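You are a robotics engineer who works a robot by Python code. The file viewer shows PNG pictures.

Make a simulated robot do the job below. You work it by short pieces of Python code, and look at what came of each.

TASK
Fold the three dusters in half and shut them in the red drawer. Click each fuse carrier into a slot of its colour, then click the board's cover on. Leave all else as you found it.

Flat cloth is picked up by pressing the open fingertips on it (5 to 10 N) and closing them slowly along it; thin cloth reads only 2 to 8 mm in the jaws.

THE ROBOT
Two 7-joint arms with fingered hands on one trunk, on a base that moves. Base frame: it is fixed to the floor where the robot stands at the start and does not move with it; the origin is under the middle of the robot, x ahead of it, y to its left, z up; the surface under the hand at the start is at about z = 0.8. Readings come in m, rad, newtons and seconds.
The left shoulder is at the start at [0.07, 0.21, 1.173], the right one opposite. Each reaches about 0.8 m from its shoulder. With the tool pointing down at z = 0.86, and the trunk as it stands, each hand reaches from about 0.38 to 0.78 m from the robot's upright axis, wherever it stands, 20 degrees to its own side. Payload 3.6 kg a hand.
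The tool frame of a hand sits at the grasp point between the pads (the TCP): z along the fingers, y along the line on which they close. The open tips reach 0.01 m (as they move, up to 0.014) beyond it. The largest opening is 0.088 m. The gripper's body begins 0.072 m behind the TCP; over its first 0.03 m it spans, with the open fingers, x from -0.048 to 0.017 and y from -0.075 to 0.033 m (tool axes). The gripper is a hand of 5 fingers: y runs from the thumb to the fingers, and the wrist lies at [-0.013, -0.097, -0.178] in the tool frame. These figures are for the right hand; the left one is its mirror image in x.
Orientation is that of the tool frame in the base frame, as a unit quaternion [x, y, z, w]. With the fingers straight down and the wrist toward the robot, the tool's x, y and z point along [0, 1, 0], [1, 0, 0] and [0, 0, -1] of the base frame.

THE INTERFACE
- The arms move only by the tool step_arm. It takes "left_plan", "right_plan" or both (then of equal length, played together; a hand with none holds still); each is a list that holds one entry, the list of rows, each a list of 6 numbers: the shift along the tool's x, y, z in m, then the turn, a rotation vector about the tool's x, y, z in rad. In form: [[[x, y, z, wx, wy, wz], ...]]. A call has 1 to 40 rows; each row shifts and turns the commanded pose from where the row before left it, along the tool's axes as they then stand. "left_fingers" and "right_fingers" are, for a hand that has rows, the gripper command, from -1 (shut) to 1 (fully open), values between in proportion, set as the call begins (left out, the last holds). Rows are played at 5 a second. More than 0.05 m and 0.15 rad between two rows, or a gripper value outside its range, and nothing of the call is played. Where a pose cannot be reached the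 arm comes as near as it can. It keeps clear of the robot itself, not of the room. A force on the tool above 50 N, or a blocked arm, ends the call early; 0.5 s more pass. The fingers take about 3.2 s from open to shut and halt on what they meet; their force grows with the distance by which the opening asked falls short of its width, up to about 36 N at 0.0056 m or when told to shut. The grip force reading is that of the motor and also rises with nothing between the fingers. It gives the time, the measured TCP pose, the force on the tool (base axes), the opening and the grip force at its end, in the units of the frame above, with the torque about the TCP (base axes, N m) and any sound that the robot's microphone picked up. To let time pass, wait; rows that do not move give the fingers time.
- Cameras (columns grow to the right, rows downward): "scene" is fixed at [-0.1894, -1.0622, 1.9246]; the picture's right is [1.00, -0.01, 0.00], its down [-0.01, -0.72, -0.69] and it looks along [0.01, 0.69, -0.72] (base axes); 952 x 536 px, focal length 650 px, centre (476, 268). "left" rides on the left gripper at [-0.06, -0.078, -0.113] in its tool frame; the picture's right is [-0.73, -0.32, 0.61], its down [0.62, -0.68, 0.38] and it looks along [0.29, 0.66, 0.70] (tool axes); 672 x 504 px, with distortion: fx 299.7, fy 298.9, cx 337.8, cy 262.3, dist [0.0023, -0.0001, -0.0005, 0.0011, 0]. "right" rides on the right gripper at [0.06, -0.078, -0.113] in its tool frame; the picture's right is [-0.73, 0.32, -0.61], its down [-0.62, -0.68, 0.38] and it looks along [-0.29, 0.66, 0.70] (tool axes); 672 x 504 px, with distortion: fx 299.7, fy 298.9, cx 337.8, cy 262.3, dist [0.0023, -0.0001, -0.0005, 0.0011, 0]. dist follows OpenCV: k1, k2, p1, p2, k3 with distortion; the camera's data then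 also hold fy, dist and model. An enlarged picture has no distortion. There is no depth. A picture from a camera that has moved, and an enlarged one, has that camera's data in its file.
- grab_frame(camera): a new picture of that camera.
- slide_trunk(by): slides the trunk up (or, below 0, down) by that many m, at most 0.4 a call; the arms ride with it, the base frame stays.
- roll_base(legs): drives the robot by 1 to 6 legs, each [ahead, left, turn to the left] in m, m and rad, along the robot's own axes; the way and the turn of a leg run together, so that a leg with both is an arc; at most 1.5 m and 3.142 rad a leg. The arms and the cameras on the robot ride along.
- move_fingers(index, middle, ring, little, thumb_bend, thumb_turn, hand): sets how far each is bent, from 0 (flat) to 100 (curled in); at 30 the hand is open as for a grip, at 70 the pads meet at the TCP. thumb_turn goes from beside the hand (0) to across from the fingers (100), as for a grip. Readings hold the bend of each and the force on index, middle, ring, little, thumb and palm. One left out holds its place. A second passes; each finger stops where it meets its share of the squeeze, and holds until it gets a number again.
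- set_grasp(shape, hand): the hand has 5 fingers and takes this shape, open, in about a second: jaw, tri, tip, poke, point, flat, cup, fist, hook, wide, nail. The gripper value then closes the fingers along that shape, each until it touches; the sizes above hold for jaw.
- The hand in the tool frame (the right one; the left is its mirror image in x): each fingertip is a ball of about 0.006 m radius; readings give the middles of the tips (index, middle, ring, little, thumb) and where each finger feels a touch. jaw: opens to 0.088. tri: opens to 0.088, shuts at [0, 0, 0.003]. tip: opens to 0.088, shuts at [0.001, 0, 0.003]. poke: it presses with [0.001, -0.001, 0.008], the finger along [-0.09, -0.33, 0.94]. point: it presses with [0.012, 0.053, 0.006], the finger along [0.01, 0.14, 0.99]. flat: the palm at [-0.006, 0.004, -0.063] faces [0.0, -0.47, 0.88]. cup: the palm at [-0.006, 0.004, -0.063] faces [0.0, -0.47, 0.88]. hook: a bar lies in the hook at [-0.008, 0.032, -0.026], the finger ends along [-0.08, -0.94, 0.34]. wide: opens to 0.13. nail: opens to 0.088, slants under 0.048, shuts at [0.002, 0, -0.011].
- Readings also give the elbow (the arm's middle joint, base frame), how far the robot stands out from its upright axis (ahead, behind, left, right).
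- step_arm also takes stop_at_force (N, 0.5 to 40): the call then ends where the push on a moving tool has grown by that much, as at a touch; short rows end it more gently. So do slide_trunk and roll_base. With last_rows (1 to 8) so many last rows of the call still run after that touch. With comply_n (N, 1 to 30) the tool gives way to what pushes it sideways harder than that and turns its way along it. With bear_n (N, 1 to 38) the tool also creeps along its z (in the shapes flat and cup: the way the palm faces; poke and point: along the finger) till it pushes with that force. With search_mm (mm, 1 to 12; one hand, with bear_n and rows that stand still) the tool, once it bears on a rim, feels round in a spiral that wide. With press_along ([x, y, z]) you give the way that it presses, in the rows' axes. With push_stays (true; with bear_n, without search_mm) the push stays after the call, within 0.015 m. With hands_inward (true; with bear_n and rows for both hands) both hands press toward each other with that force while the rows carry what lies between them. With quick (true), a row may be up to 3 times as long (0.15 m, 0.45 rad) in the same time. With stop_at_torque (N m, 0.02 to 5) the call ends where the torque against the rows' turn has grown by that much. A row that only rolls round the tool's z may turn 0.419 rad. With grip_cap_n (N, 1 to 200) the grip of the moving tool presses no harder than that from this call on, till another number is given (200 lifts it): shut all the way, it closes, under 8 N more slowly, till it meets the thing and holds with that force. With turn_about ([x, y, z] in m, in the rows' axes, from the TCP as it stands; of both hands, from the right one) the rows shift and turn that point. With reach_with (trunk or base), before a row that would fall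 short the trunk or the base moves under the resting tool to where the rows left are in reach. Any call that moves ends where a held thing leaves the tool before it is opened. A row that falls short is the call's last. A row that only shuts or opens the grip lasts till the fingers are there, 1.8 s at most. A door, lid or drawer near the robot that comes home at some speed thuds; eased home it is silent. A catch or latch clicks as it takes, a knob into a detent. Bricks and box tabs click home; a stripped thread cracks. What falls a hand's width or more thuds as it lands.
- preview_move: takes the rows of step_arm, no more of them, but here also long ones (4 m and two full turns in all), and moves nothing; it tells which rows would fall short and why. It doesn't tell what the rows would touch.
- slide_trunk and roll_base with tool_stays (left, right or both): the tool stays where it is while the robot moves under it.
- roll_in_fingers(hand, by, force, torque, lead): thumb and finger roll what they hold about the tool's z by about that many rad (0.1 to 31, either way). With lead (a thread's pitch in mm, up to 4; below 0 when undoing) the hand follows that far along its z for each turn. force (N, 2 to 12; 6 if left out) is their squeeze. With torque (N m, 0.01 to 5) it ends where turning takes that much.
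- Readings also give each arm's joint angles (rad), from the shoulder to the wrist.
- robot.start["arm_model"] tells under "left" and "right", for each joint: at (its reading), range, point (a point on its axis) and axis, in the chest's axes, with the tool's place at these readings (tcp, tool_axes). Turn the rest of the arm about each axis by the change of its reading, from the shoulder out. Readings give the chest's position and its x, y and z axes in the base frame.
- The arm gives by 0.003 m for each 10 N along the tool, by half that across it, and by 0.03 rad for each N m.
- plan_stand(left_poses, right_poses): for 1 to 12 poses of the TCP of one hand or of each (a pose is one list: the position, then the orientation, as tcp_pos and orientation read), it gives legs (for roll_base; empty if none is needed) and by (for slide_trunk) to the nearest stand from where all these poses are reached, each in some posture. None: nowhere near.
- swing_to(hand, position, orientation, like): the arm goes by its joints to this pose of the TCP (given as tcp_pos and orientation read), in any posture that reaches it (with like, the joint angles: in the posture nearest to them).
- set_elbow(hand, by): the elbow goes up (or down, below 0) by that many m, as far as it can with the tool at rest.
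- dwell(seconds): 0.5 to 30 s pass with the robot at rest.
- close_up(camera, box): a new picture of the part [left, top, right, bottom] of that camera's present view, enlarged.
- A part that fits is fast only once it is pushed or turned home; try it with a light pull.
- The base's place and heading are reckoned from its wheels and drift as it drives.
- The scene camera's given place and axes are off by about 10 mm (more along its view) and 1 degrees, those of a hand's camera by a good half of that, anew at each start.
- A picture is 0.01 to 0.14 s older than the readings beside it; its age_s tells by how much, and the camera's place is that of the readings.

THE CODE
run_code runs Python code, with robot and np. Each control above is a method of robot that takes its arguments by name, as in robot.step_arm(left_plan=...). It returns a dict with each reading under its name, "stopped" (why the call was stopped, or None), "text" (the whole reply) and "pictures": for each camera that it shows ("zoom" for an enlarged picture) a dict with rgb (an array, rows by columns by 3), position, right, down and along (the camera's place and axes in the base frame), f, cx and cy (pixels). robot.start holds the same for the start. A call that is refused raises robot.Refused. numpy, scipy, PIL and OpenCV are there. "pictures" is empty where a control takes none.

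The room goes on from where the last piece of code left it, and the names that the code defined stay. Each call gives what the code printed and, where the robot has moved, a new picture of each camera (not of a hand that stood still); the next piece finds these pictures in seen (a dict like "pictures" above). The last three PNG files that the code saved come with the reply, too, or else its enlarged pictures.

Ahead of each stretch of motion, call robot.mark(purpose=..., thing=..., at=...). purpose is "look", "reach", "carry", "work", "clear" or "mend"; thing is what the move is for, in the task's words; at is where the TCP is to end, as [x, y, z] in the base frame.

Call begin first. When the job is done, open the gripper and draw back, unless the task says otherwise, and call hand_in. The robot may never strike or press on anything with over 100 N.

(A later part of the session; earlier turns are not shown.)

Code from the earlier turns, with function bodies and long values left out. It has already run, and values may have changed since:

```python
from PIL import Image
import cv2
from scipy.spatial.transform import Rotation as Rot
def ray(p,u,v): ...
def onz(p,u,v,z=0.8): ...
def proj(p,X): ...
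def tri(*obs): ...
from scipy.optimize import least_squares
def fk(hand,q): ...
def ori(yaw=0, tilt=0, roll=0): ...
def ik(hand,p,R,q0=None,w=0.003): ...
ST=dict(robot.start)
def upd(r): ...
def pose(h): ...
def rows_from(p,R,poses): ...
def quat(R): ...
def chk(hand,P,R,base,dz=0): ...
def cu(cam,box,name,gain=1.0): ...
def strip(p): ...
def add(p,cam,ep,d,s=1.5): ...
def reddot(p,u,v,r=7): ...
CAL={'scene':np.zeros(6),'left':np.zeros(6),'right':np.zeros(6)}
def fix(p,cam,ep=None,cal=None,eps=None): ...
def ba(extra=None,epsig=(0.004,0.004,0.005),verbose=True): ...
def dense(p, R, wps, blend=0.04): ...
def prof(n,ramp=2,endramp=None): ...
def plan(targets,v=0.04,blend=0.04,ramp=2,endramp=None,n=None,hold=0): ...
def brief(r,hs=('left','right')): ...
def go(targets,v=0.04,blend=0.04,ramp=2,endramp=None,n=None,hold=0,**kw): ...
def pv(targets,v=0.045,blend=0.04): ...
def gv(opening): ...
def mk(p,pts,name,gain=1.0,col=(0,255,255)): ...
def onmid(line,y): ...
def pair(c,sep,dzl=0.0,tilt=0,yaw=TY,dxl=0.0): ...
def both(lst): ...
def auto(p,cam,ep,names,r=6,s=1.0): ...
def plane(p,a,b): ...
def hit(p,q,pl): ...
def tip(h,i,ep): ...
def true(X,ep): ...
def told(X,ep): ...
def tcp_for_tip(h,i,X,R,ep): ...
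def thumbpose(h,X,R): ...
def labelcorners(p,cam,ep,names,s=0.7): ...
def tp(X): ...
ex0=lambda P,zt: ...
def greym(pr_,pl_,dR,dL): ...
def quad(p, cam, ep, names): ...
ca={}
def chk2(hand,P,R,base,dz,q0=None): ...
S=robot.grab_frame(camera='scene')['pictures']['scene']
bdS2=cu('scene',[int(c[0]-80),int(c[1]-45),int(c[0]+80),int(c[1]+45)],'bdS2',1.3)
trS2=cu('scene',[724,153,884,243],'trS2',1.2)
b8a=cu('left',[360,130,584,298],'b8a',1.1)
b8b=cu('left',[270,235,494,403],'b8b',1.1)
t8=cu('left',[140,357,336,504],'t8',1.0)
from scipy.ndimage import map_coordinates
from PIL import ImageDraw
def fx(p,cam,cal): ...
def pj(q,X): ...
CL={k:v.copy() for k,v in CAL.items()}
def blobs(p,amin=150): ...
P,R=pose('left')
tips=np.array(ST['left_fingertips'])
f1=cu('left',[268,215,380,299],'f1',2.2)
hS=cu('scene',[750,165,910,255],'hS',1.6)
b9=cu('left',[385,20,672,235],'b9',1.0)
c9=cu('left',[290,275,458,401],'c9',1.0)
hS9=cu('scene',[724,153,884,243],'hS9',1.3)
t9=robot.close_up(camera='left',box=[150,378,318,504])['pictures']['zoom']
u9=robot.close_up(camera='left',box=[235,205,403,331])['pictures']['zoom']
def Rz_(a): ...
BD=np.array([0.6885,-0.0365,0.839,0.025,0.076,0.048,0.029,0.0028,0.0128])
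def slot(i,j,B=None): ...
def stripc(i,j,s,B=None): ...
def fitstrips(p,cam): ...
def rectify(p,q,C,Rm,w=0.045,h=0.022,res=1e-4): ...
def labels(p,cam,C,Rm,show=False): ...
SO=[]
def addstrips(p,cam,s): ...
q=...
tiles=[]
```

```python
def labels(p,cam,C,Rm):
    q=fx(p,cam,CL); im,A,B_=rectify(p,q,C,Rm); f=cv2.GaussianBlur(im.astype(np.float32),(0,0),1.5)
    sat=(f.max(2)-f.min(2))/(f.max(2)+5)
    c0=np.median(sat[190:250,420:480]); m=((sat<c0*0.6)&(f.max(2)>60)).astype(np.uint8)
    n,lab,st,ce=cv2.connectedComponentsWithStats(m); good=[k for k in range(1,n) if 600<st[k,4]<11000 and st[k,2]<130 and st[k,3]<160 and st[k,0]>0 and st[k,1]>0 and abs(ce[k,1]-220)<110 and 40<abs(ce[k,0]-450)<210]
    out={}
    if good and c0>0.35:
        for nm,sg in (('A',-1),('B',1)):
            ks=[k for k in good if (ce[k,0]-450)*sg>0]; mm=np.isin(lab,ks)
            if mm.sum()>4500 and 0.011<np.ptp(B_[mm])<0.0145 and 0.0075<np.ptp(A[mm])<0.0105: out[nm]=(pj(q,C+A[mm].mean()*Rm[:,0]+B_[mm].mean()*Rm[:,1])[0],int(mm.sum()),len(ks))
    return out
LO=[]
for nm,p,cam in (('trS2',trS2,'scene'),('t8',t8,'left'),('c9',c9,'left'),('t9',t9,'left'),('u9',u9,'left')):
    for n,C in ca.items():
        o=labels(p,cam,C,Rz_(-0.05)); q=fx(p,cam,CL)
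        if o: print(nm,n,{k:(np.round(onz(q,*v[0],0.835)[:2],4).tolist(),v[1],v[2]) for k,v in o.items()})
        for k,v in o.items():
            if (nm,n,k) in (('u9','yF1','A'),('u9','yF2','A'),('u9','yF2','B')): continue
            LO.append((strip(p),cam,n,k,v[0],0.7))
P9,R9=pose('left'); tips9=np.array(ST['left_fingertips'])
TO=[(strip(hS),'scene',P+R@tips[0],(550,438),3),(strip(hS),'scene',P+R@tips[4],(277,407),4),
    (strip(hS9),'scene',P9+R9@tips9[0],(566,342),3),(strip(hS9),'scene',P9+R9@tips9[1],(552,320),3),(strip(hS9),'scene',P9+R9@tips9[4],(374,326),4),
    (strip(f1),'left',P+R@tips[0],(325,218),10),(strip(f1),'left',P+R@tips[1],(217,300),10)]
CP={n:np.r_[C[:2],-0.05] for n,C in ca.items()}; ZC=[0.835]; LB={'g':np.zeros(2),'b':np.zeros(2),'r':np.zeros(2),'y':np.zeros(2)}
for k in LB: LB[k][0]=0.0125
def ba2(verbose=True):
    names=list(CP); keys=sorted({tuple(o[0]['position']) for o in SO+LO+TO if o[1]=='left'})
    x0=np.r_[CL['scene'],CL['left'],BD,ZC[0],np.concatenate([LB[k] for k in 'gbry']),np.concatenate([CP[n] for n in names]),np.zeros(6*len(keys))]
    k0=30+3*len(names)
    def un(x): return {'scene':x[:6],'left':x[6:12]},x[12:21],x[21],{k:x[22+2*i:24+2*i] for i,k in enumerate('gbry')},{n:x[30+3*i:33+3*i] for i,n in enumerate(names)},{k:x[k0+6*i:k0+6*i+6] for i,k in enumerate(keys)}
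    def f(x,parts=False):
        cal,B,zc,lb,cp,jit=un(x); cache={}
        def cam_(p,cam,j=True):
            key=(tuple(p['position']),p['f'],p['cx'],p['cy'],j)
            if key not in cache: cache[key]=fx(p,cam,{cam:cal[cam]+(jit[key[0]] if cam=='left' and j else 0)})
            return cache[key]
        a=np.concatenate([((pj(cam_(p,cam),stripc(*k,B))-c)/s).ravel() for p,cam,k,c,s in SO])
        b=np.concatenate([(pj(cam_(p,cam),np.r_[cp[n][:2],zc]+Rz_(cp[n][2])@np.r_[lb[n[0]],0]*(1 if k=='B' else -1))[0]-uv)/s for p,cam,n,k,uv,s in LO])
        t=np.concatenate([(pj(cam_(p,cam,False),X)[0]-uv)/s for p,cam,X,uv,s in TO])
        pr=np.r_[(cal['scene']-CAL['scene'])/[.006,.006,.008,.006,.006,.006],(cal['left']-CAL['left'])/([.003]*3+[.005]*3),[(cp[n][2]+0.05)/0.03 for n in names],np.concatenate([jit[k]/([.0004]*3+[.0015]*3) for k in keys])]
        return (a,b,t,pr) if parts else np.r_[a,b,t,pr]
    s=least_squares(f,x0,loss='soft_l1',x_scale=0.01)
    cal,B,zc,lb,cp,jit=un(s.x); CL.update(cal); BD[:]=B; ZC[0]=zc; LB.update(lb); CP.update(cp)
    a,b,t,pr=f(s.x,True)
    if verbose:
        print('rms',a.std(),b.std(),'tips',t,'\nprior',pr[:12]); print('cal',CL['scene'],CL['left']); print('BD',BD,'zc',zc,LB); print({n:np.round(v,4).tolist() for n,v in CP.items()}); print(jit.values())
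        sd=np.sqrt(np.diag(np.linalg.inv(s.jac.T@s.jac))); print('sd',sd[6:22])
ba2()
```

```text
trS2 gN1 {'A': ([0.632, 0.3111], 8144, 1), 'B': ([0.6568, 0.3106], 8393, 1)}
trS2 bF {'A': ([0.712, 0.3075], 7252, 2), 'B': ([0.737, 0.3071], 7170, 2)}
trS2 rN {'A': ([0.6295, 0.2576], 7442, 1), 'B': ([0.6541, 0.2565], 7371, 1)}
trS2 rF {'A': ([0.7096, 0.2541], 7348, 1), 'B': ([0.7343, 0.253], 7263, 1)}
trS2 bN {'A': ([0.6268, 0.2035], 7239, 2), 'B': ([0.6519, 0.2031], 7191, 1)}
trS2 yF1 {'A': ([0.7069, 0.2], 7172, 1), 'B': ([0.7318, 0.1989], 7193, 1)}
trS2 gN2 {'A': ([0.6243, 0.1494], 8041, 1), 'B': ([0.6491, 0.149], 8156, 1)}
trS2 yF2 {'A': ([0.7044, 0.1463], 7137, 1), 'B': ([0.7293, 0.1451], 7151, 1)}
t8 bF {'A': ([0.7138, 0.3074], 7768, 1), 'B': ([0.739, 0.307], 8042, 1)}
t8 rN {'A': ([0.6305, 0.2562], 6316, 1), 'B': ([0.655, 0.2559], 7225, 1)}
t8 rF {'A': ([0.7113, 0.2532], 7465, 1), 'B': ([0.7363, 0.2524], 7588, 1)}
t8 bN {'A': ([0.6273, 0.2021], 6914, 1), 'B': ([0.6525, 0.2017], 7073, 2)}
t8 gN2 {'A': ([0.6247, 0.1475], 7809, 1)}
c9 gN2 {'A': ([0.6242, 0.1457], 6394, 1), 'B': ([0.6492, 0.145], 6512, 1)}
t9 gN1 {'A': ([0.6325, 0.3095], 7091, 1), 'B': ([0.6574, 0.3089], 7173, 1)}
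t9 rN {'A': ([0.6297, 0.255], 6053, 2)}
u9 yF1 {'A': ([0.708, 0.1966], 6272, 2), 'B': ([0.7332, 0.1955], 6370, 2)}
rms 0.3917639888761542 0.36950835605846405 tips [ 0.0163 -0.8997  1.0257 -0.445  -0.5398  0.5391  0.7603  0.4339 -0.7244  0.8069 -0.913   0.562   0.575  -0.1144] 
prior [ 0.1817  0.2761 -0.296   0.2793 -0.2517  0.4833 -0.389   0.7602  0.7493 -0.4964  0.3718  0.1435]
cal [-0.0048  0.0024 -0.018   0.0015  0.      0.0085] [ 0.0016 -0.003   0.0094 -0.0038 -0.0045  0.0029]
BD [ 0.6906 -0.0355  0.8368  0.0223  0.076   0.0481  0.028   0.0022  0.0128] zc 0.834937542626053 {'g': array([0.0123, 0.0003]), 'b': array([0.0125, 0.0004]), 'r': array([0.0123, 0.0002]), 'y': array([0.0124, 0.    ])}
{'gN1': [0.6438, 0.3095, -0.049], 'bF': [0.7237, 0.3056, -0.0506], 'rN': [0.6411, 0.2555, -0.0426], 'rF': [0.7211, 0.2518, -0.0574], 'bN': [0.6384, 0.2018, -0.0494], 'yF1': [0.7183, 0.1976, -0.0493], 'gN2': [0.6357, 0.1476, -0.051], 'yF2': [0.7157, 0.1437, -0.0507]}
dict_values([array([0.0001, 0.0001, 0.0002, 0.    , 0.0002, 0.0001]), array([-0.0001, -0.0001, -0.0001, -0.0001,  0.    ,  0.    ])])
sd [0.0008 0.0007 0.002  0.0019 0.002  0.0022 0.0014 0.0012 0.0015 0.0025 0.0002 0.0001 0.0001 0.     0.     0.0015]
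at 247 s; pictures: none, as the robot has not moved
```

```python
def gpose(n):
    R=ori(np.degrees(CP[n][2]),0); return np.r_[CP[n][:2],ZC[0]-0.0045]+0.0007*R[:,1],R
Pg,Rg=gpose('gN2')
r=go({'left':[(Pg,Rg)]},v=0.015,blend=0.0,ramp=1)
r=upd(robot.step_arm(left_plan=[[[0.0]*6]],left_fingers=-1)); brief(r,['left']); print(ST['left_fingertips'],ST.get('left_touch'))
g1=cu('left',[250,235,446,382+35],'g1',1.2) if False else None
g1=cu('left',[230,230,454,398+28],'g1',1.2)
gS=cu('scene',[744,180,884,259],'gS',1.3)
```

```text
t 248.1 stopped: None
  left [0.636, 0.1477, 0.8304] [0.726, 0.688, 0.002, -0.002] F [0.0, 0.4, 0.3] T [-0.05, 0.04, -0.01] open 0.0642 grip 0.1 ff [0.0, 0.0, 0.1, 0.0, 0.1, 0.0] q [1.569, 1.162, -2.108, 1.609, 0.843, -0.618, 1.161]
  # left joints allow a turn about the tool's z of: [0.175, -1.92]
t 249.8 stopped: None
  left [0.6363, 0.1478, 0.8305] [0.726, 0.688, 0.002, -0.002] F [0.5, 0.3, 0.6] T [-0.04, 0.07, -0.01] open 0.035 grip 36.3 ff [17.9, 18.4, 0.1, 0.0, 36.0, 0.1] q [1.569, 1.162, -2.108, 1.607, 0.845, -0.618, 1.159]
  # left_mean force: [0.26, 0.23, 0.45]
  # right_mean force: [-0.17, -0.08, 0.67]
  # left joints allow a turn about the tool's z of: [0.175, -1.92]
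[[-0.0074, 0.0279, 0.0028], [0.0073, 0.0281, 0.0027], [0.0206, -0.0064, -0.051], [0.0299, -0.0066, -0.0556], [0.0005, -0.0308, 0.0026]] [[-0.0076, 0.0245, 0.0031], [0.0061, 0.0256, 0.0031], None, None, [-0.0002, -0.0271, 0.0028]]
at 250 s; pictures: scene, left, g1.png, gS.png
```

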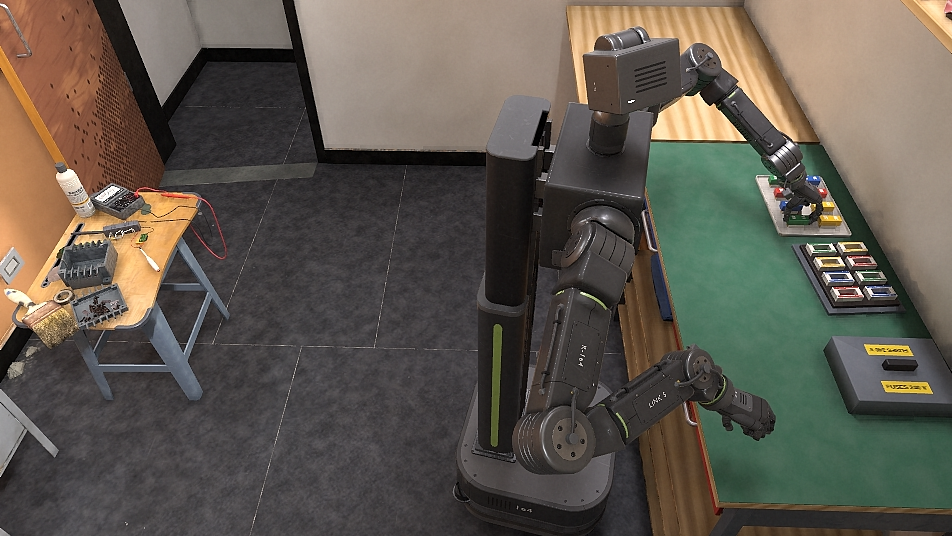

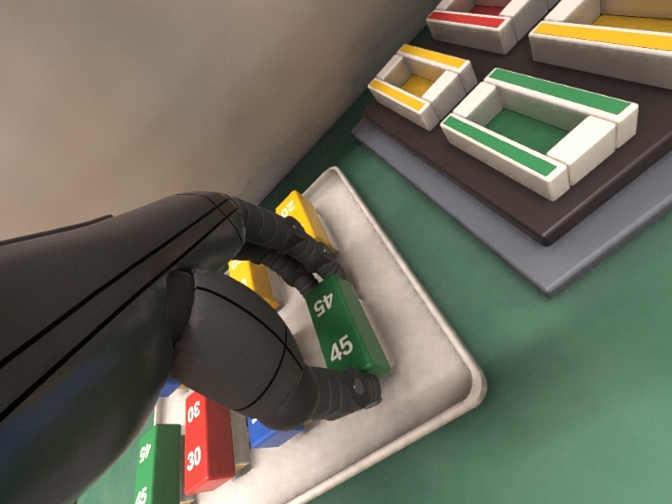

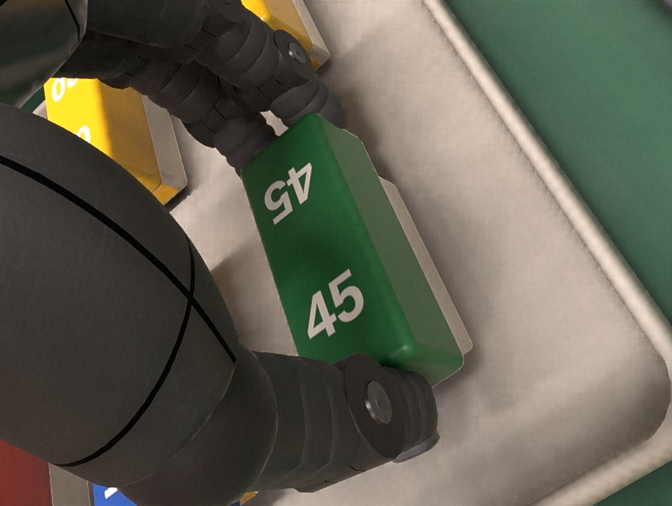

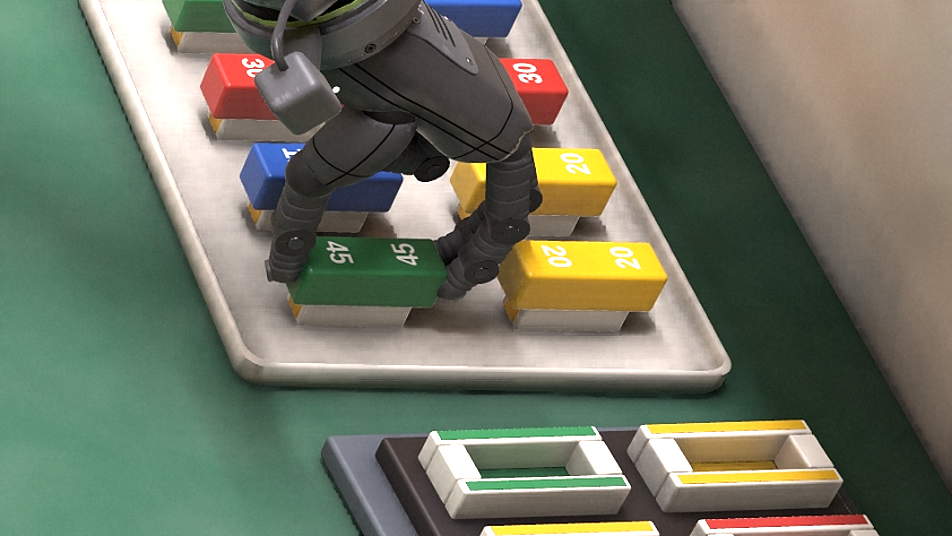

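```python
qs=fx(trS2,'scene',CL); qc=fx(c9,'left',CL); C0=np.r_[CP['gN2'][:2],0]
for nm,a,b in (('base near right bottom',(382,446),(536,390)),('base far right bottom',(473,447),(414,166)),('head near right bottom',(375,428),(534,412)),('head far right bottom',(499,429),(374,110))):
    X,e=tri((qs,*a),(qc,*b)); print(nm,Rz_(0.05)@(X-C0),e)
q9=fx(b9,'left',CL)
im,A,B_=rectify(b9,q9,slot(0,0),Rz_(BD[3])); im=Image.fromarray(im); d=ImageDraw.Draw(im)
for a in (-0.020,0.020,-0.022,0.022): d.line([450+a*1e4,0,450+a*1e4,440],fill='red')
for a in (-0.008,0.008): d.line([0,220+a*1e4,900,220+a*1e4],fill='red')
im2,_,_=rectify(b8a,fx(b8a,'left',CL),slot(0,3),Rz_(BD[3])); im2=Image.fromarray(im2); d=ImageDraw.Draw(im2)
for a in (-0.020,0.020,-0.022,0.022): d.line([450+a*1e4,0,450+a*1e4,440],fill='blue')
for a in (-0.008,0.008): d.line([0,220+a*1e4,900,220+a*1e4],fill='blue')
Image.fromarray(np.vstack([np.array(im),np.array(im2)])).save('rt.png')
def inhand(p,n,zt=None):
    # label centroids -> carrier top centre and axis in the tool frame
    P,R=pose('left'); q=fx(p,'left',CL); zt=-0.0045 if zt is None else zt
    Rm=np.c_[R[:,1],R[:,0],-R[:,2]]; C=P+R@np.array([0,-0.001,zt]); o=labels(p,'left',C,Rm)
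    if len(o)<2: print('labels',o); return None
    T={}
    for k,v in o.items():
        a,dv=ray(q,*v[0]); T[k]=R.T@(a+dv*((C-a)@R[:,2])/(dv@R[:,2])-P)
    c=(T['A']+T['B'])/2; e=T['B']-T['A']; yaw=np.arctan2(e[0],e[1])-np.arctan2(LB[n[0]][1],LB[n[0]][0])
    print('in hand',c,'yaw',round(yaw,4),'len ratio',round(np.linalg.norm(e)/2/np.linalg.norm(LB[n[0]]),4)); return c,yaw
ih=inhand(g1,'gN2')
o=labels(gS,'scene',np.r_[CP['gN2'][:2],ZC[0]],Rz_(-0.05)); q=fx(gS,'scene',CL); print({k:onz(q,*v[0],ZC[0]) for k,v in o.items()},np.mean([onz(q,*v[0],ZC[0]) for v in o.values()],0))
```

```text
base near right bottom [-0.019  -0.0076  0.8049] [0.0004, 0.0004]
base far right bottom [ 0.0195 -0.0081  0.8057] [0.0001, 0.0001]
head near right bottom [-0.0255 -0.0092  0.8164] [0.0004, 0.0004]
head far right bottom [ 0.0248 -0.0108  0.8185] [0.0004, 0.0004]
in hand [-0.0003 -0.0006 -0.0045] yaw -0.012 len ratio 1.0016
{'A': array([0.623 , 0.148 , 0.8349]), 'B': array([0.6477, 0.147 , 0.8349])} [0.6353 0.1475 0.8349]
at 250 s; pictures: rt.png
```

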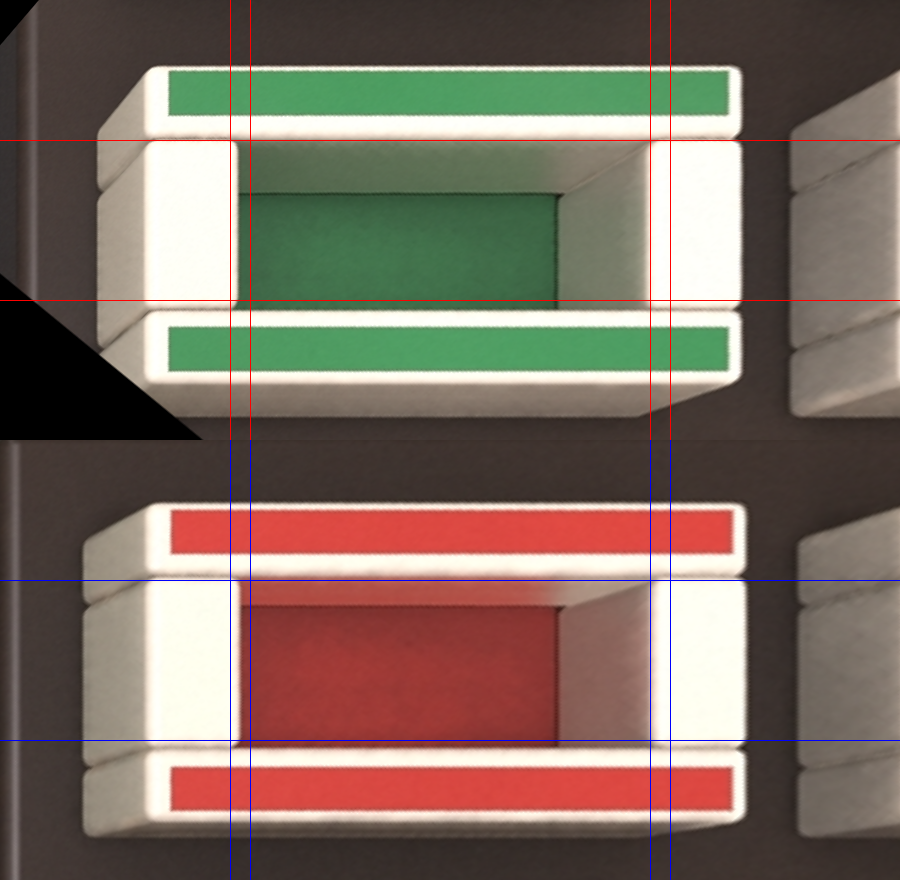

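```python
HC=0.030
def spose(i,j,ih,gap):
    c,yaw=ih; R=ori(np.degrees(BD[3]-yaw),0); return slot(i,j)+np.array([0,0,HC+gap])-R@c,R
Ph,Rh=spose(1,2,ih,0.004); P,R=pose('left')
robot.mark(purpose='carry',thing='green fuse carrier',at=Ph.tolist())
r=go({'left':[(np.r_[P[:2],0.888],R),(np.r_[Ph[:2],0.888],Rh),(Ph,Rh)]},v=0.035,blend=0.02)
print(Ph,ST['left_fingertips'],ST['left_touch'])
h1=cu('left',[250,240,474,408],'h1',1.1)
c=pj(fx(S,'scene',CL),slot(1,2)+[0,0,0.015])[0]
hS1=cu('scene',[int(min(c[0]-80,792)),int(c[1]-45),int(min(c[0]+80,952)),int(c[1]+45)],'hS1',1.3)
```

```text
t 252.6 stopped: None
  left [0.7304, -0.0582, 0.8666] [0.693, 0.721, -0.002, 0.001] F [0.3, 0.4, -0.2] T [-0.07, 0.05, 0.0] open 0.0331 grip 35.6 ff [17.9, 18.1, 0.0, 0.0, 36.0, 0.1] q [1.532, 0.504, -1.981, 1.082, 1.096, -0.831, 1.218]
  # left joints allow a turn about the tool's z of: [0.524, -0.873]
[ 0.7298 -0.0584  0.8663] [[-0.0074, 0.0279, 0.0028], [0.0073, 0.0281, 0.0027], [0.0208, -0.0042, -0.0553], [0.0303, -0.0048, -0.0591], [0.0005, -0.0308, 0.0026]] [[-0.0086, 0.0252, 0.0028], [0.0068, 0.0252, 0.003], None, None, [-0.0002, -0.0269, 0.0038]]
at 253 s; pictures: scene, left, h1.png, hS1.png
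```

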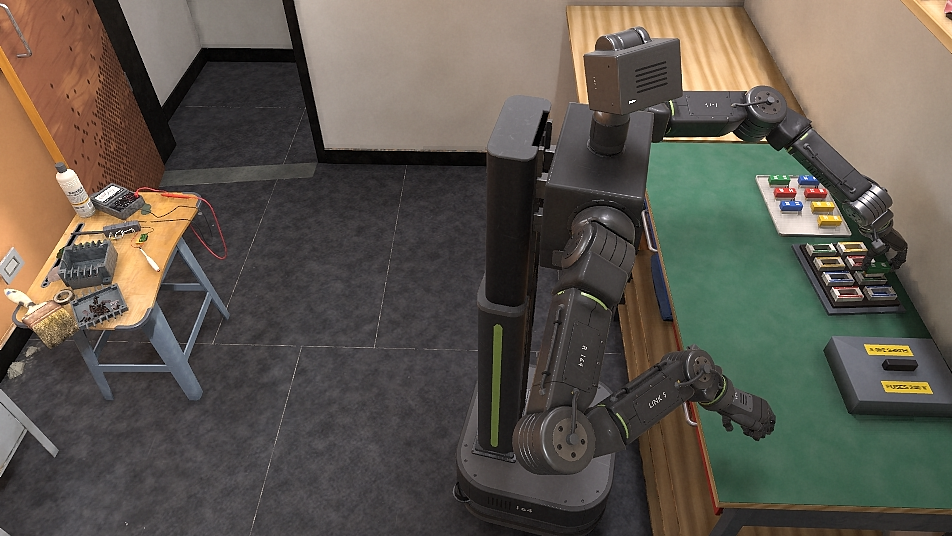

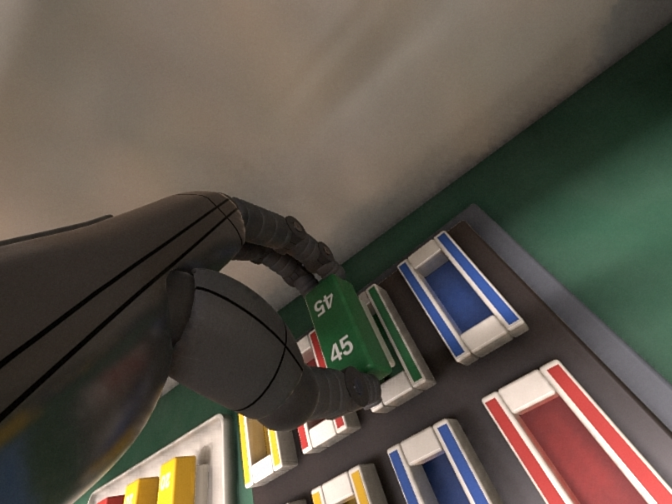

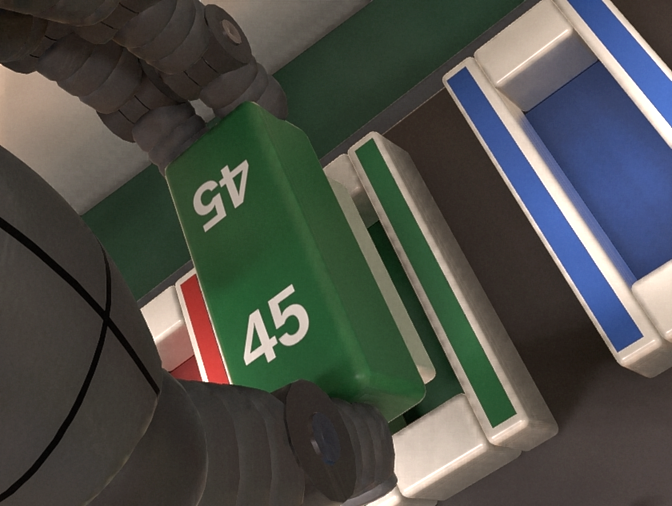

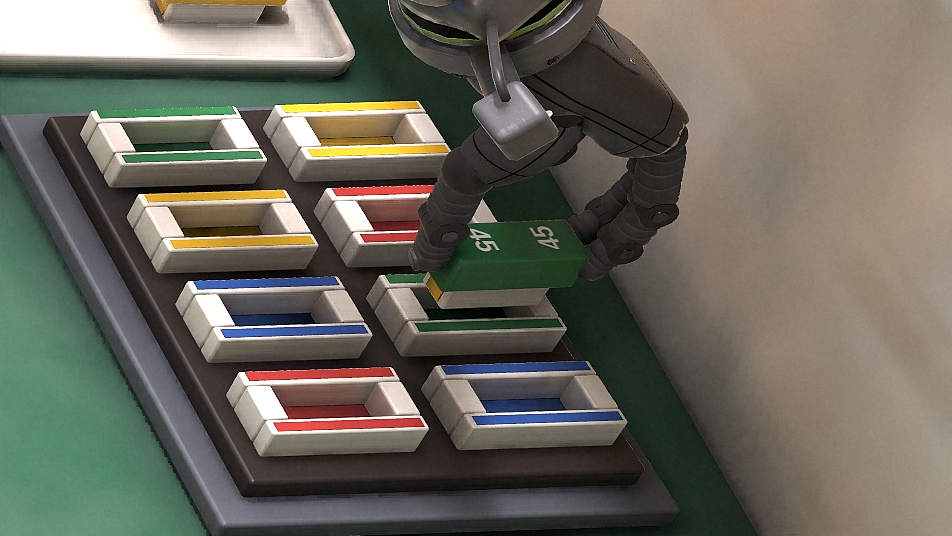

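```python
h1b=robot.close_up(camera='left',box=[360,215,584,383])['pictures']['zoom']
h1c=robot.close_up(camera='left',box=[370,336,672,504])['pictures']['zoom']
def stripoff(p,cam):
    q=fx(p,cam,CL); out=[]
    for k,c in fitstrips(p,cam).items():
        X=np.array([onz(q,*u,BD[2]) for u in c]); e=X-stripc(*k); out.append(e.mean(0)[:2]); print('  strip',k,np.round(e.mean(0)[:2]*1000,2))
    return out
for p,cam in ((h1,'left'),(h1b,'left'),(hS1,'scene')): print(cam); stripoff(p,cam)
ih=inhand(h1,'gN2')
addstrips(h1b,'left',1.0); ba2()
P,R=pose('left'); ih=inhand(h1,'gN2'); C=P+R@ih[0]; print('carrier top',C,'slot',slot(1,2))
qs=fx(hS1,'scene',CL); qc=fx(h1,'left',CL)
oS=labels(hS1,'scene',C,Rz_(0.02)); oL=labels(h1,'left',C,Rz_(0.02))
for k in oS: print(k,tri((qs,*oS[k][0]),(qc,*oL[k][0])))
for nm,a,b in (('base near right bottom',(442,307),(434,377)),('base far right bottom',(537,304),(345,186))):
    X,e=tri((qs,*a),(qc,*b)); print(nm,Rz_(-BD[3])@(X-slot(1,2)),e)
```

```text
left
  strip (1, 2, -1) [-3.72 -0.  ]
  strip (1, 3, 1) [-0.46  0.12]
left
  strip (1, 3, -1) [-0.46  0.19]
  strip (1, 3, 1) [-0.46  0.13]
scene
  strip (0, 0, -1) [-0.05 -0.09]
  strip (0, 1, -1) [-0.04 -0.07]
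  strip (0, 1, 1) [-0.03  0.02]
  strip (0, 2, -1) [ 0.   -0.06]
  strip (0, 2, 1) [-0.03  0.04]
  strip (0, 3, -1) [ 0.01 -0.04]
  strip (0, 3, 1) [0.01 0.02]
  strip (1, 0, -1) [-0.01 -0.06]
  strip (1, 0, 1) [-0.02 -0.06]
  strip (1, 3, -1) [-0.04 -0.05]
  strip (1, 3, 1) [0.01 0.03]
in hand [-0.0003 -0.0008 -0.0045] yaw -0.0045 len ratio 1.0011
left [(1, 3, -1), (1, 3, 1)]
rms 0.3874860403808796 0.36289826749245463 tips [ 0.1079 -0.9071  1.0544 -0.4459 -0.4582  0.5292  0.8402  0.4222 -0.689   0.8042 -0.8951  0.6568  0.6038 -0.0309] 
prior [ 0.2836  0.3023 -0.2279  0.3089 -0.2882  0.4996 -0.3954  0.7323  0.6768 -0.4965  0.3901  0.1503]
cal [-0.0042  0.0026 -0.0174  0.0017 -0.0002  0.0086] [ 0.0015 -0.003   0.0092 -0.0038 -0.0044  0.0029]
BD [ 0.6904 -0.0356  0.8368  0.0223  0.076   0.048   0.028   0.0022  0.0128] zc 0.8350427877454222 {'g': array([0.0123, 0.0003]), 'b': array([0.0125, 0.0004]), 'r': array([0.0123, 0.0002]), 'y': array([0.0124, 0.    ])}
{'gN1': [0.6437, 0.3093, -0.0492], 'bF': [0.7235, 0.3054, -0.0506], 'rN': [0.641, 0.2554, -0.0425], 'rF': [0.7209, 0.2516, -0.0575], 'bN': [0.6383, 0.2017, -0.0494], 'yF1': [0.7181, 0.1974, -0.0494], 'gN2': [0.6356, 0.1475, -0.0508], 'yF2': [0.7155, 0.1436, -0.0506]}
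dict_values([array([ 0.0002,  0.0001,  0.0003, -0.0002,  0.0003,  0.0001]), array([-0.0001, -0.    , -0.0001, -0.0002,  0.0002,  0.0001]), array([-0.0001, -0.0002, -0.0002,  0.0005, -0.0002, -0.0002])])
sd [0.0008 0.0007 0.002  0.0018 0.0019 0.0018 0.0013 0.0012 0.0014 0.002  0.0002 0.0001 0.0001 0.     0.     0.0014]
in hand [-0.0003 -0.0008 -0.0045] yaw -0.0041 len ratio 1.0039
carrier top [ 0.7296 -0.0586  0.8711] slot [ 0.729  -0.0588  0.8368]
A (array([ 0.7171, -0.0596,  0.8716]), [0.0001, 0.0001])
B (array([ 0.7423, -0.0577,  0.8709]), [0.0001, 0.0001])
base near right bottom [-0.0189 -0.0081  0.006 ] [0.0004, 0.0004]
base far right bottom [ 0.0191 -0.0078  0.0053] [0.0, 0.0]
at 253 s; pictures: 321_zoom.png, 322_zoom.png
```

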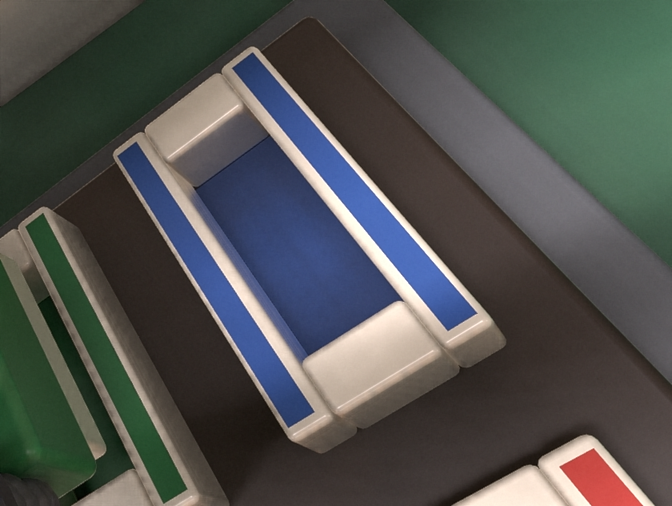

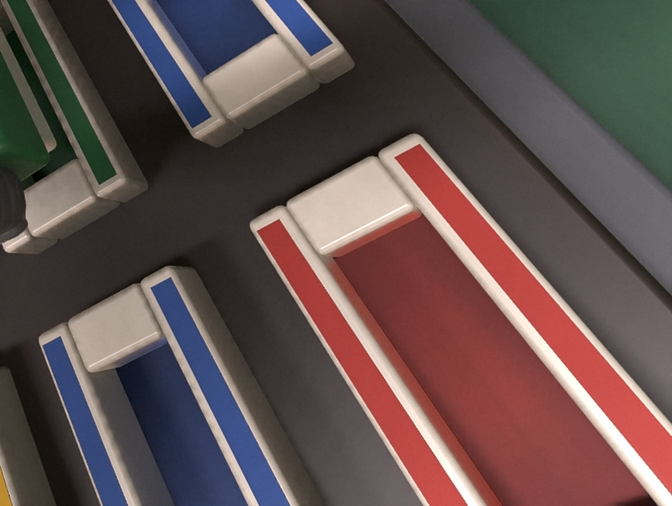

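```python
P,R=pose('left')
robot.mark(purpose='work',thing='green fuse carrier',at=(P-[0,0,0.017]).tolist())
d0=R.T@np.array([-0.0003,-0.0001,-0.003])
rows=[list(d0)+[0,0,0]]+[list(R.T@np.array([0,0,-0.0025]))+[0,0,0]]*7
r=upd(robot.step_arm(left_plan=[rows],stop_at_force=10)); brief(r,['left']); print(ST['left_fingertips'],ST['left_touch'])
hS2=cu('scene',[792,228,952,318],'hS2',1.3)
```

```text
t 254.7 stopped: stopped in row 8 (left hand): the force on the tool changed by as much as was asked; the commanded pose now lies on the row's line, as far along as the tool got
  left [0.7307, -0.0586, 0.8557] [0.693, 0.721, -0.002, 0.001] F [-2.7, 1.2, -0.3] T [-0.12, -0.11, -0.07] open 0.0342 grip 36.1 ff [17.7, 17.2, 0.1, 0.1, 37.1, 0.0] q [1.518, 0.487, -2.004, 1.052, 1.1, -0.801, 1.227]
  # left joints allow a turn about the tool's z of: [0.524, -0.873]
  # stopped in row 8 (left hand): the force on the tool changed by as much as was asked; the commanded pose now lies on the row's line, as far along as the tool got
[[-0.0082, 0.0271, 0.003], [0.0069, 0.0268, 0.0034], [0.0208, -0.0042, -0.0553], [0.0303, -0.0048, -0.0591], [-0.0004, -0.0294, 0.0033]] [[-0.0074, 0.0249, 0.0037], [0.0073, 0.0248, 0.0029], None, None, [-0.0012, -0.0266, 0.0034]]
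at 255 s; pictures: scene, left, hS2.png
```

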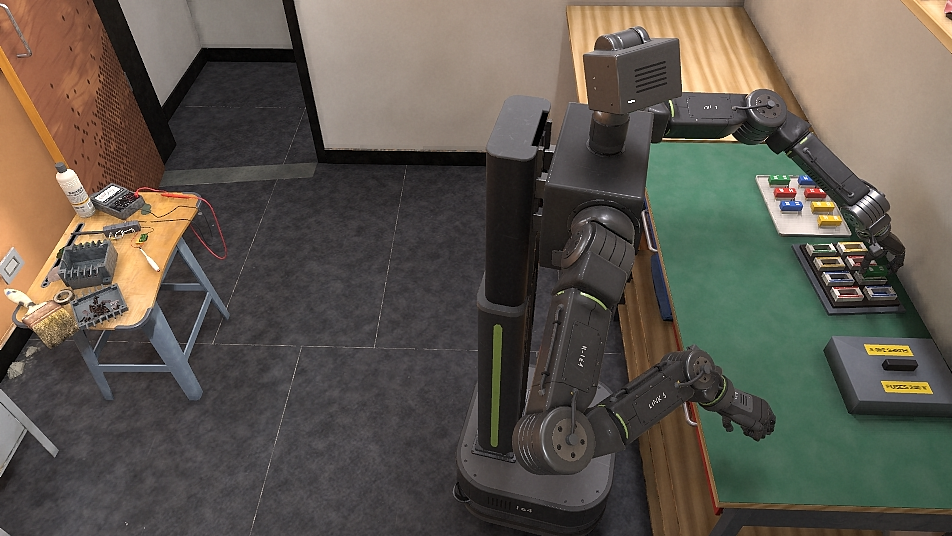

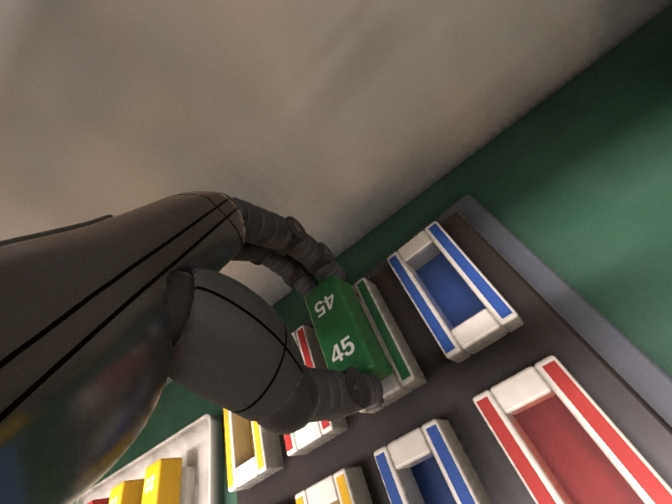

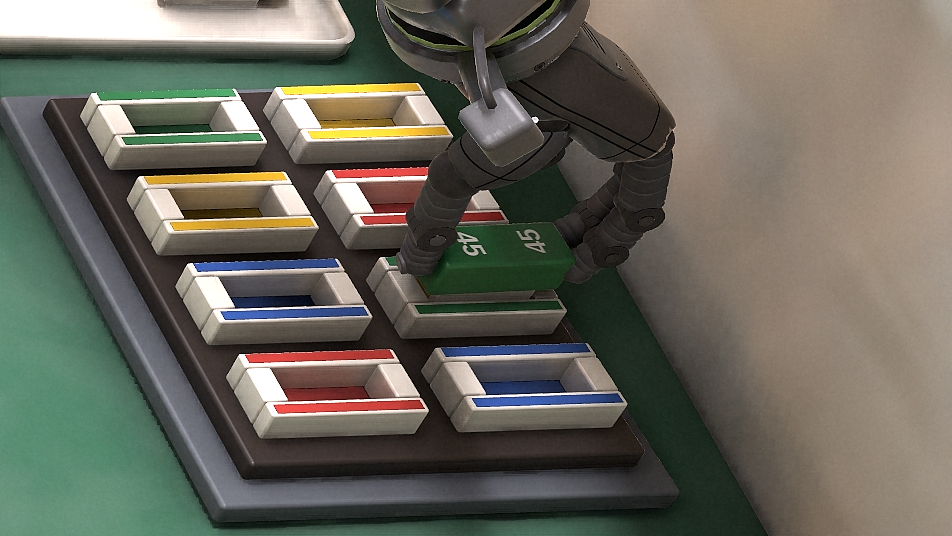

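```python
r=upd(robot.step_arm(left_plan=[[[0.0]*6]*6],bear_n=32)); brief(r,['left']); print(ST['left_fingertips'],ST['left_touch'])
hS2=cu('scene',[792,228,952,318],'hS2',1.3)
h2=cu('left',[250,240,474,408],'h2',1.1)
```

```text
t 256.2 stopped: None
  left [0.7306, -0.0593, 0.8519] [0.693, 0.721, 0.0, 0.005] F [1.2, 0.5, 28.5] T [0.0, 0.13, -0.04] open 0.035 grip 36.1 ff [18.6, 19.9, 0.0, 0.0, 37.5, 0.0] q [1.494, 0.473, -1.993, 1.018, 1.093, -0.785, 1.22]
  # left_mean force: [0.45, 0.86, 17.53]
  # right_mean force: [-0.19, 0.41, 1.3]
  # left joints allow a turn about the tool's z of: [0.524, -0.873]
[[-0.0082, 0.0271, 0.003], [0.0069, 0.0268, 0.0034], [0.0208, -0.0042, -0.0553], [0.0303, -0.0048, -0.0591], [-0.0012, -0.0297, 0.0019]] [[-0.0077, 0.0252, 0.0035], [0.0069, 0.0255, 0.0029], None, None, [-0.0012, -0.0275, 0.002]]
at 256 s; pictures: scene, left, hS2.png, h2.png
```

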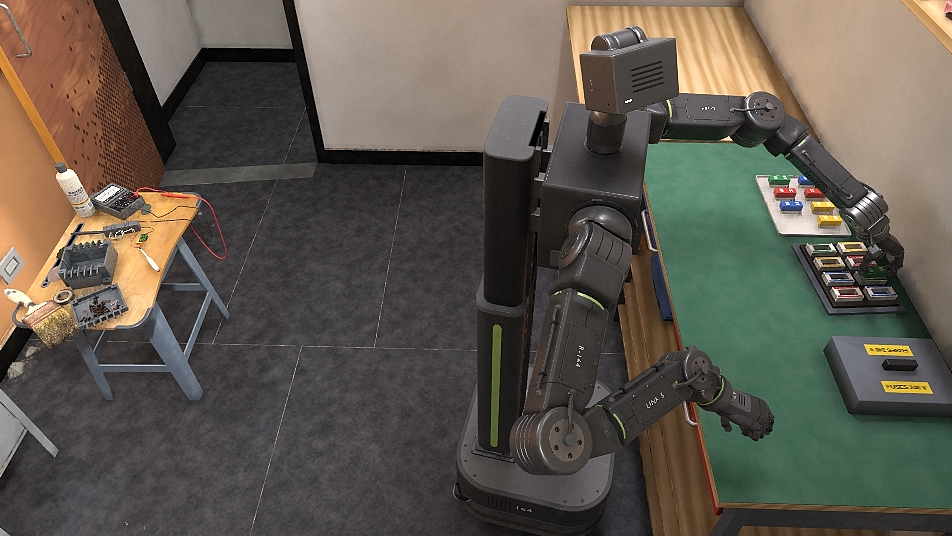

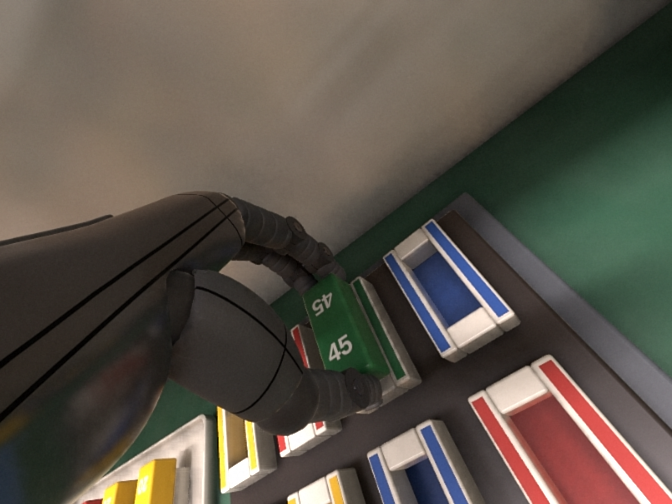

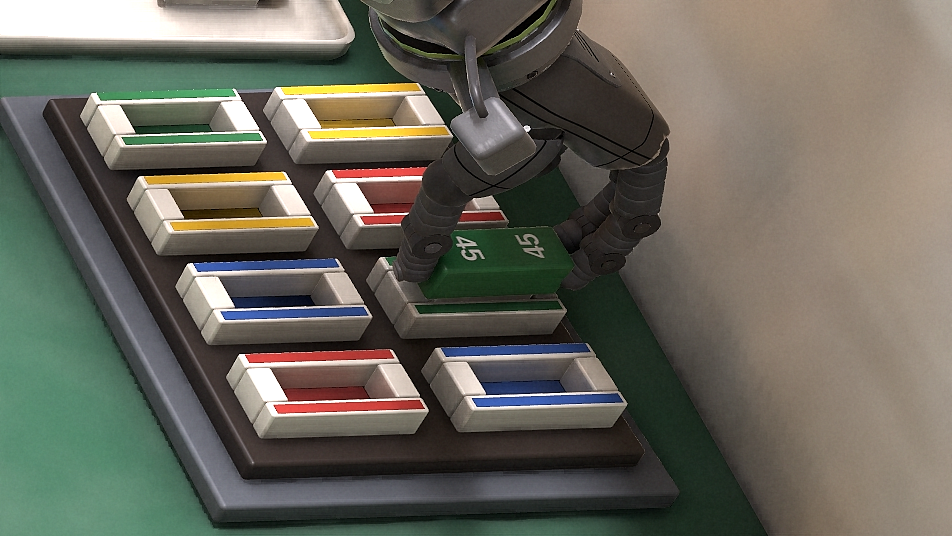

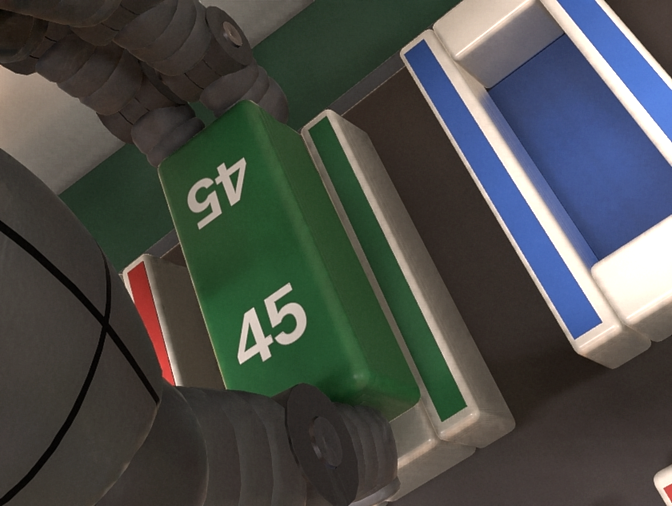

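```python
def topz(pS,pL,C):
    qs=fx(pS,'scene',CL); qc=fx(pL,'left',CL); oS=labels(pS,'scene',C,Rz_(0.02)); oL=labels(pL,'left',C,Rz_(0.02))
    for k in oS:
        if k in oL: print(k,tri((qs,*oS[k][0]),(qc,*oL[k][0])))
topz(hS2,h2,slot(1,2)+[0,0,0.021])
r=upd(robot.step_arm(left_plan=[[[0.0]*6]*6],bear_n=38)); brief(r,['left']); print(ST['left_fingertips'],ST['left_touch'])
hS2=cu('scene',[792,228,952,318],'hS2',1.3)
h2=cu('left',[250,240,474,408],'h2',1.1)
topz(hS2,h2,slot(1,2)+[0,0,0.019])
```

```text
A (array([ 0.7167, -0.0612,  0.8588]), [0.0, 0.0])
B (array([ 0.7416, -0.0595,  0.8584]), [0.0, 0.0])
t 257.5 stopped: None
  left [0.7309, -0.0586, 0.8473] [0.692, 0.722, 0.0, 0.007] F [2.0, 3.5, 35.3] T [-0.06, 0.18, 0.03] open 0.035 grip 36.6 ff [19.6, 19.7, 0.1, 0.1, 38.0, 0.0] q [1.48, 0.466, -1.988, 0.998, 1.089, -0.773, 1.22]
  # left_mean force: [1.74, 3.03, 30.5]
  # right_mean force: [-0.2, 0.26, 1.39]
  # left joints allow a turn about the tool's z of: [0.349, -0.698]
  # heard: snap
[[-0.0082, 0.0271, 0.003], [0.0081, 0.027, 0.0031], [0.0208, -0.0042, -0.0553], [0.0303, -0.0048, -0.0591], [0.0009, -0.0312, 0.0025]] [[-0.0079, 0.0241, 0.0029], [0.0074, 0.0238, 0.0022], None, None, [0.0, -0.0277, 0.0026]]
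A (array([ 0.7168, -0.0594,  0.8548]), [0.0, 0.0])
B (array([ 0.7418, -0.0575,  0.8543]), [0.0, 0.0])
at 258 s; pictures: scene, left, hS2.png, h2.png
```

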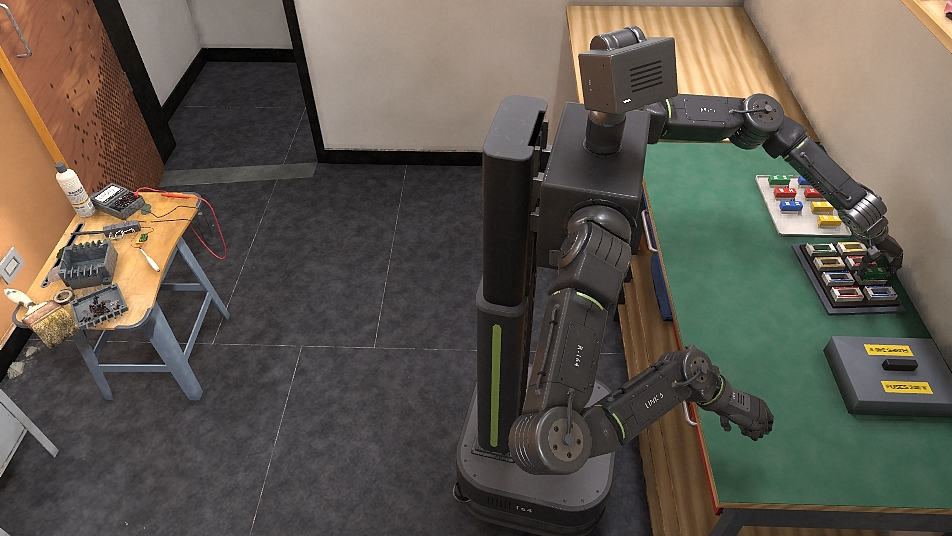

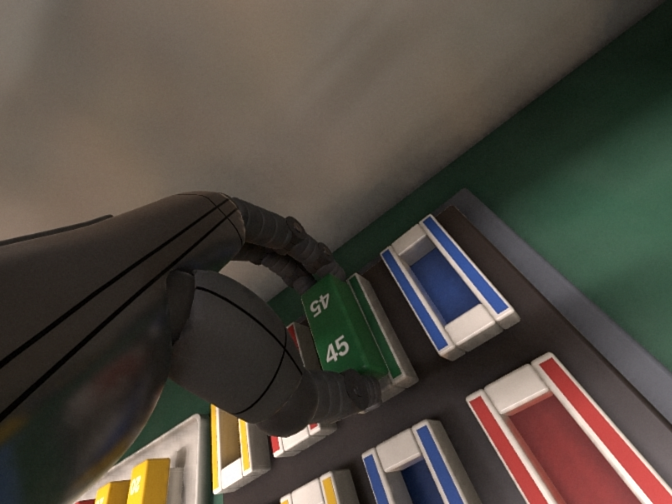

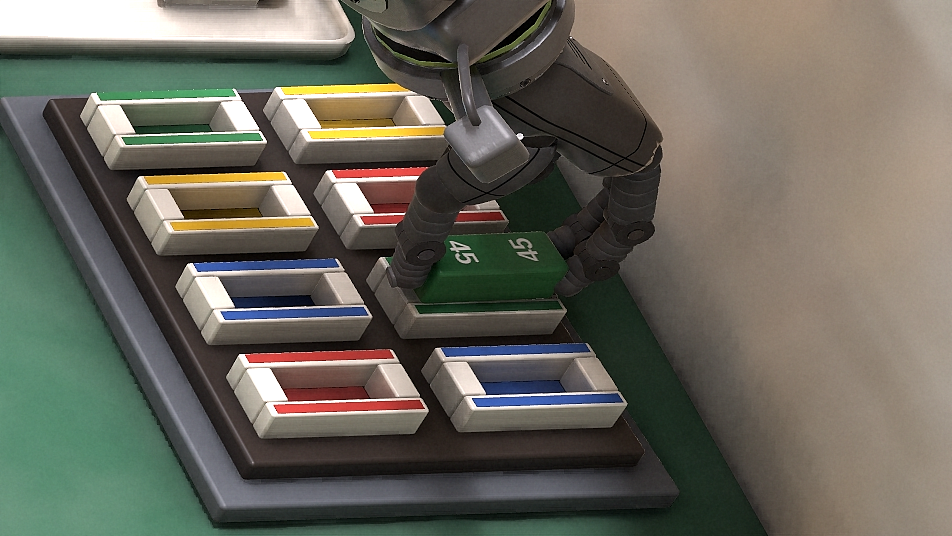

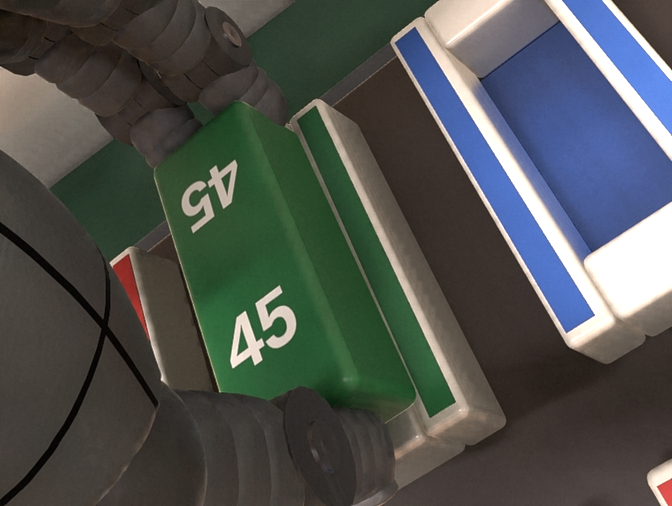

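```python
r=upd(robot.step_arm(left_plan=[[[0,0,-0.002,0,0,0],[0.0]*6]])); brief(r,['left'])
```

```text
t 258.3 stopped: None
  left [0.7311, -0.0586, 0.8472] [0.692, 0.722, 0.0, 0.007] F [3.1, 4.1, 32.4] T [-0.04, 0.13, 0.02] open 0.035 grip 36.1 ff [20.1, 19.8, 0.0, 0.0, 37.0, 0.0] q [1.478, 0.468, -1.983, 1.002, 1.082, -0.778, 1.22]
  # left joints allow a turn about the tool's z of: [0.349, -0.698]
at 258 s; pictures: scene
```

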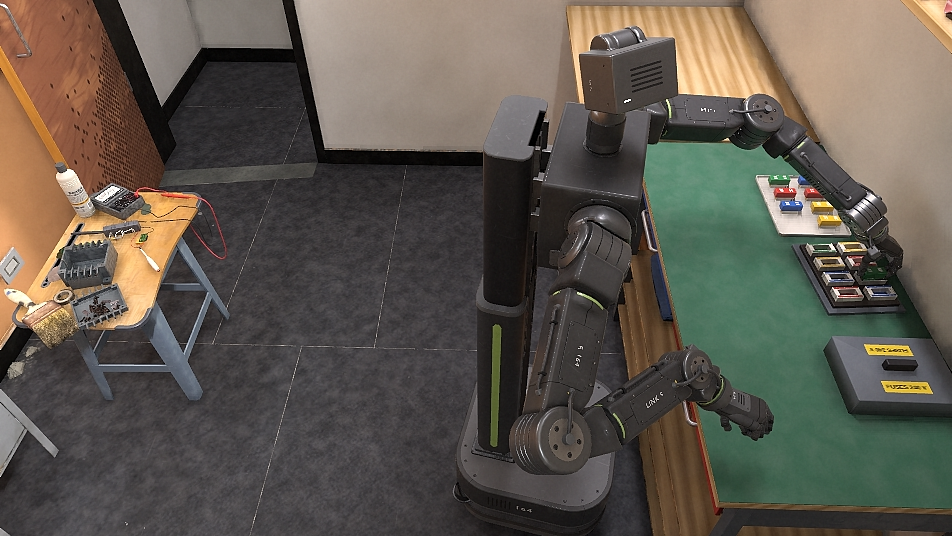

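```python
r=upd(robot.step_arm(left_plan=[[[0,0,-0.005,0,0,0],[0,0,-0.005,0,0,0],[0,0,-0.003,0,0,0],[0.0]*6]])); brief(r,['left'])
```

```text
t 259.1 stopped: None
  left [0.7312, -0.0585, 0.8484] [0.693, 0.721, -0.001, 0.004] F [0.4, 2.6, 13.0] T [-0.04, -0.02, 0.01] open 0.035 grip 36.5 ff [19.4, 18.5, 0.0, 0.1, 37.3, 0.1] q [1.487, 0.48, -1.977, 1.026, 1.079, -0.794, 1.223]
  # left joints allow a turn about the tool's z of: [0.524, -0.873]
at 259 s; pictures: scene
```

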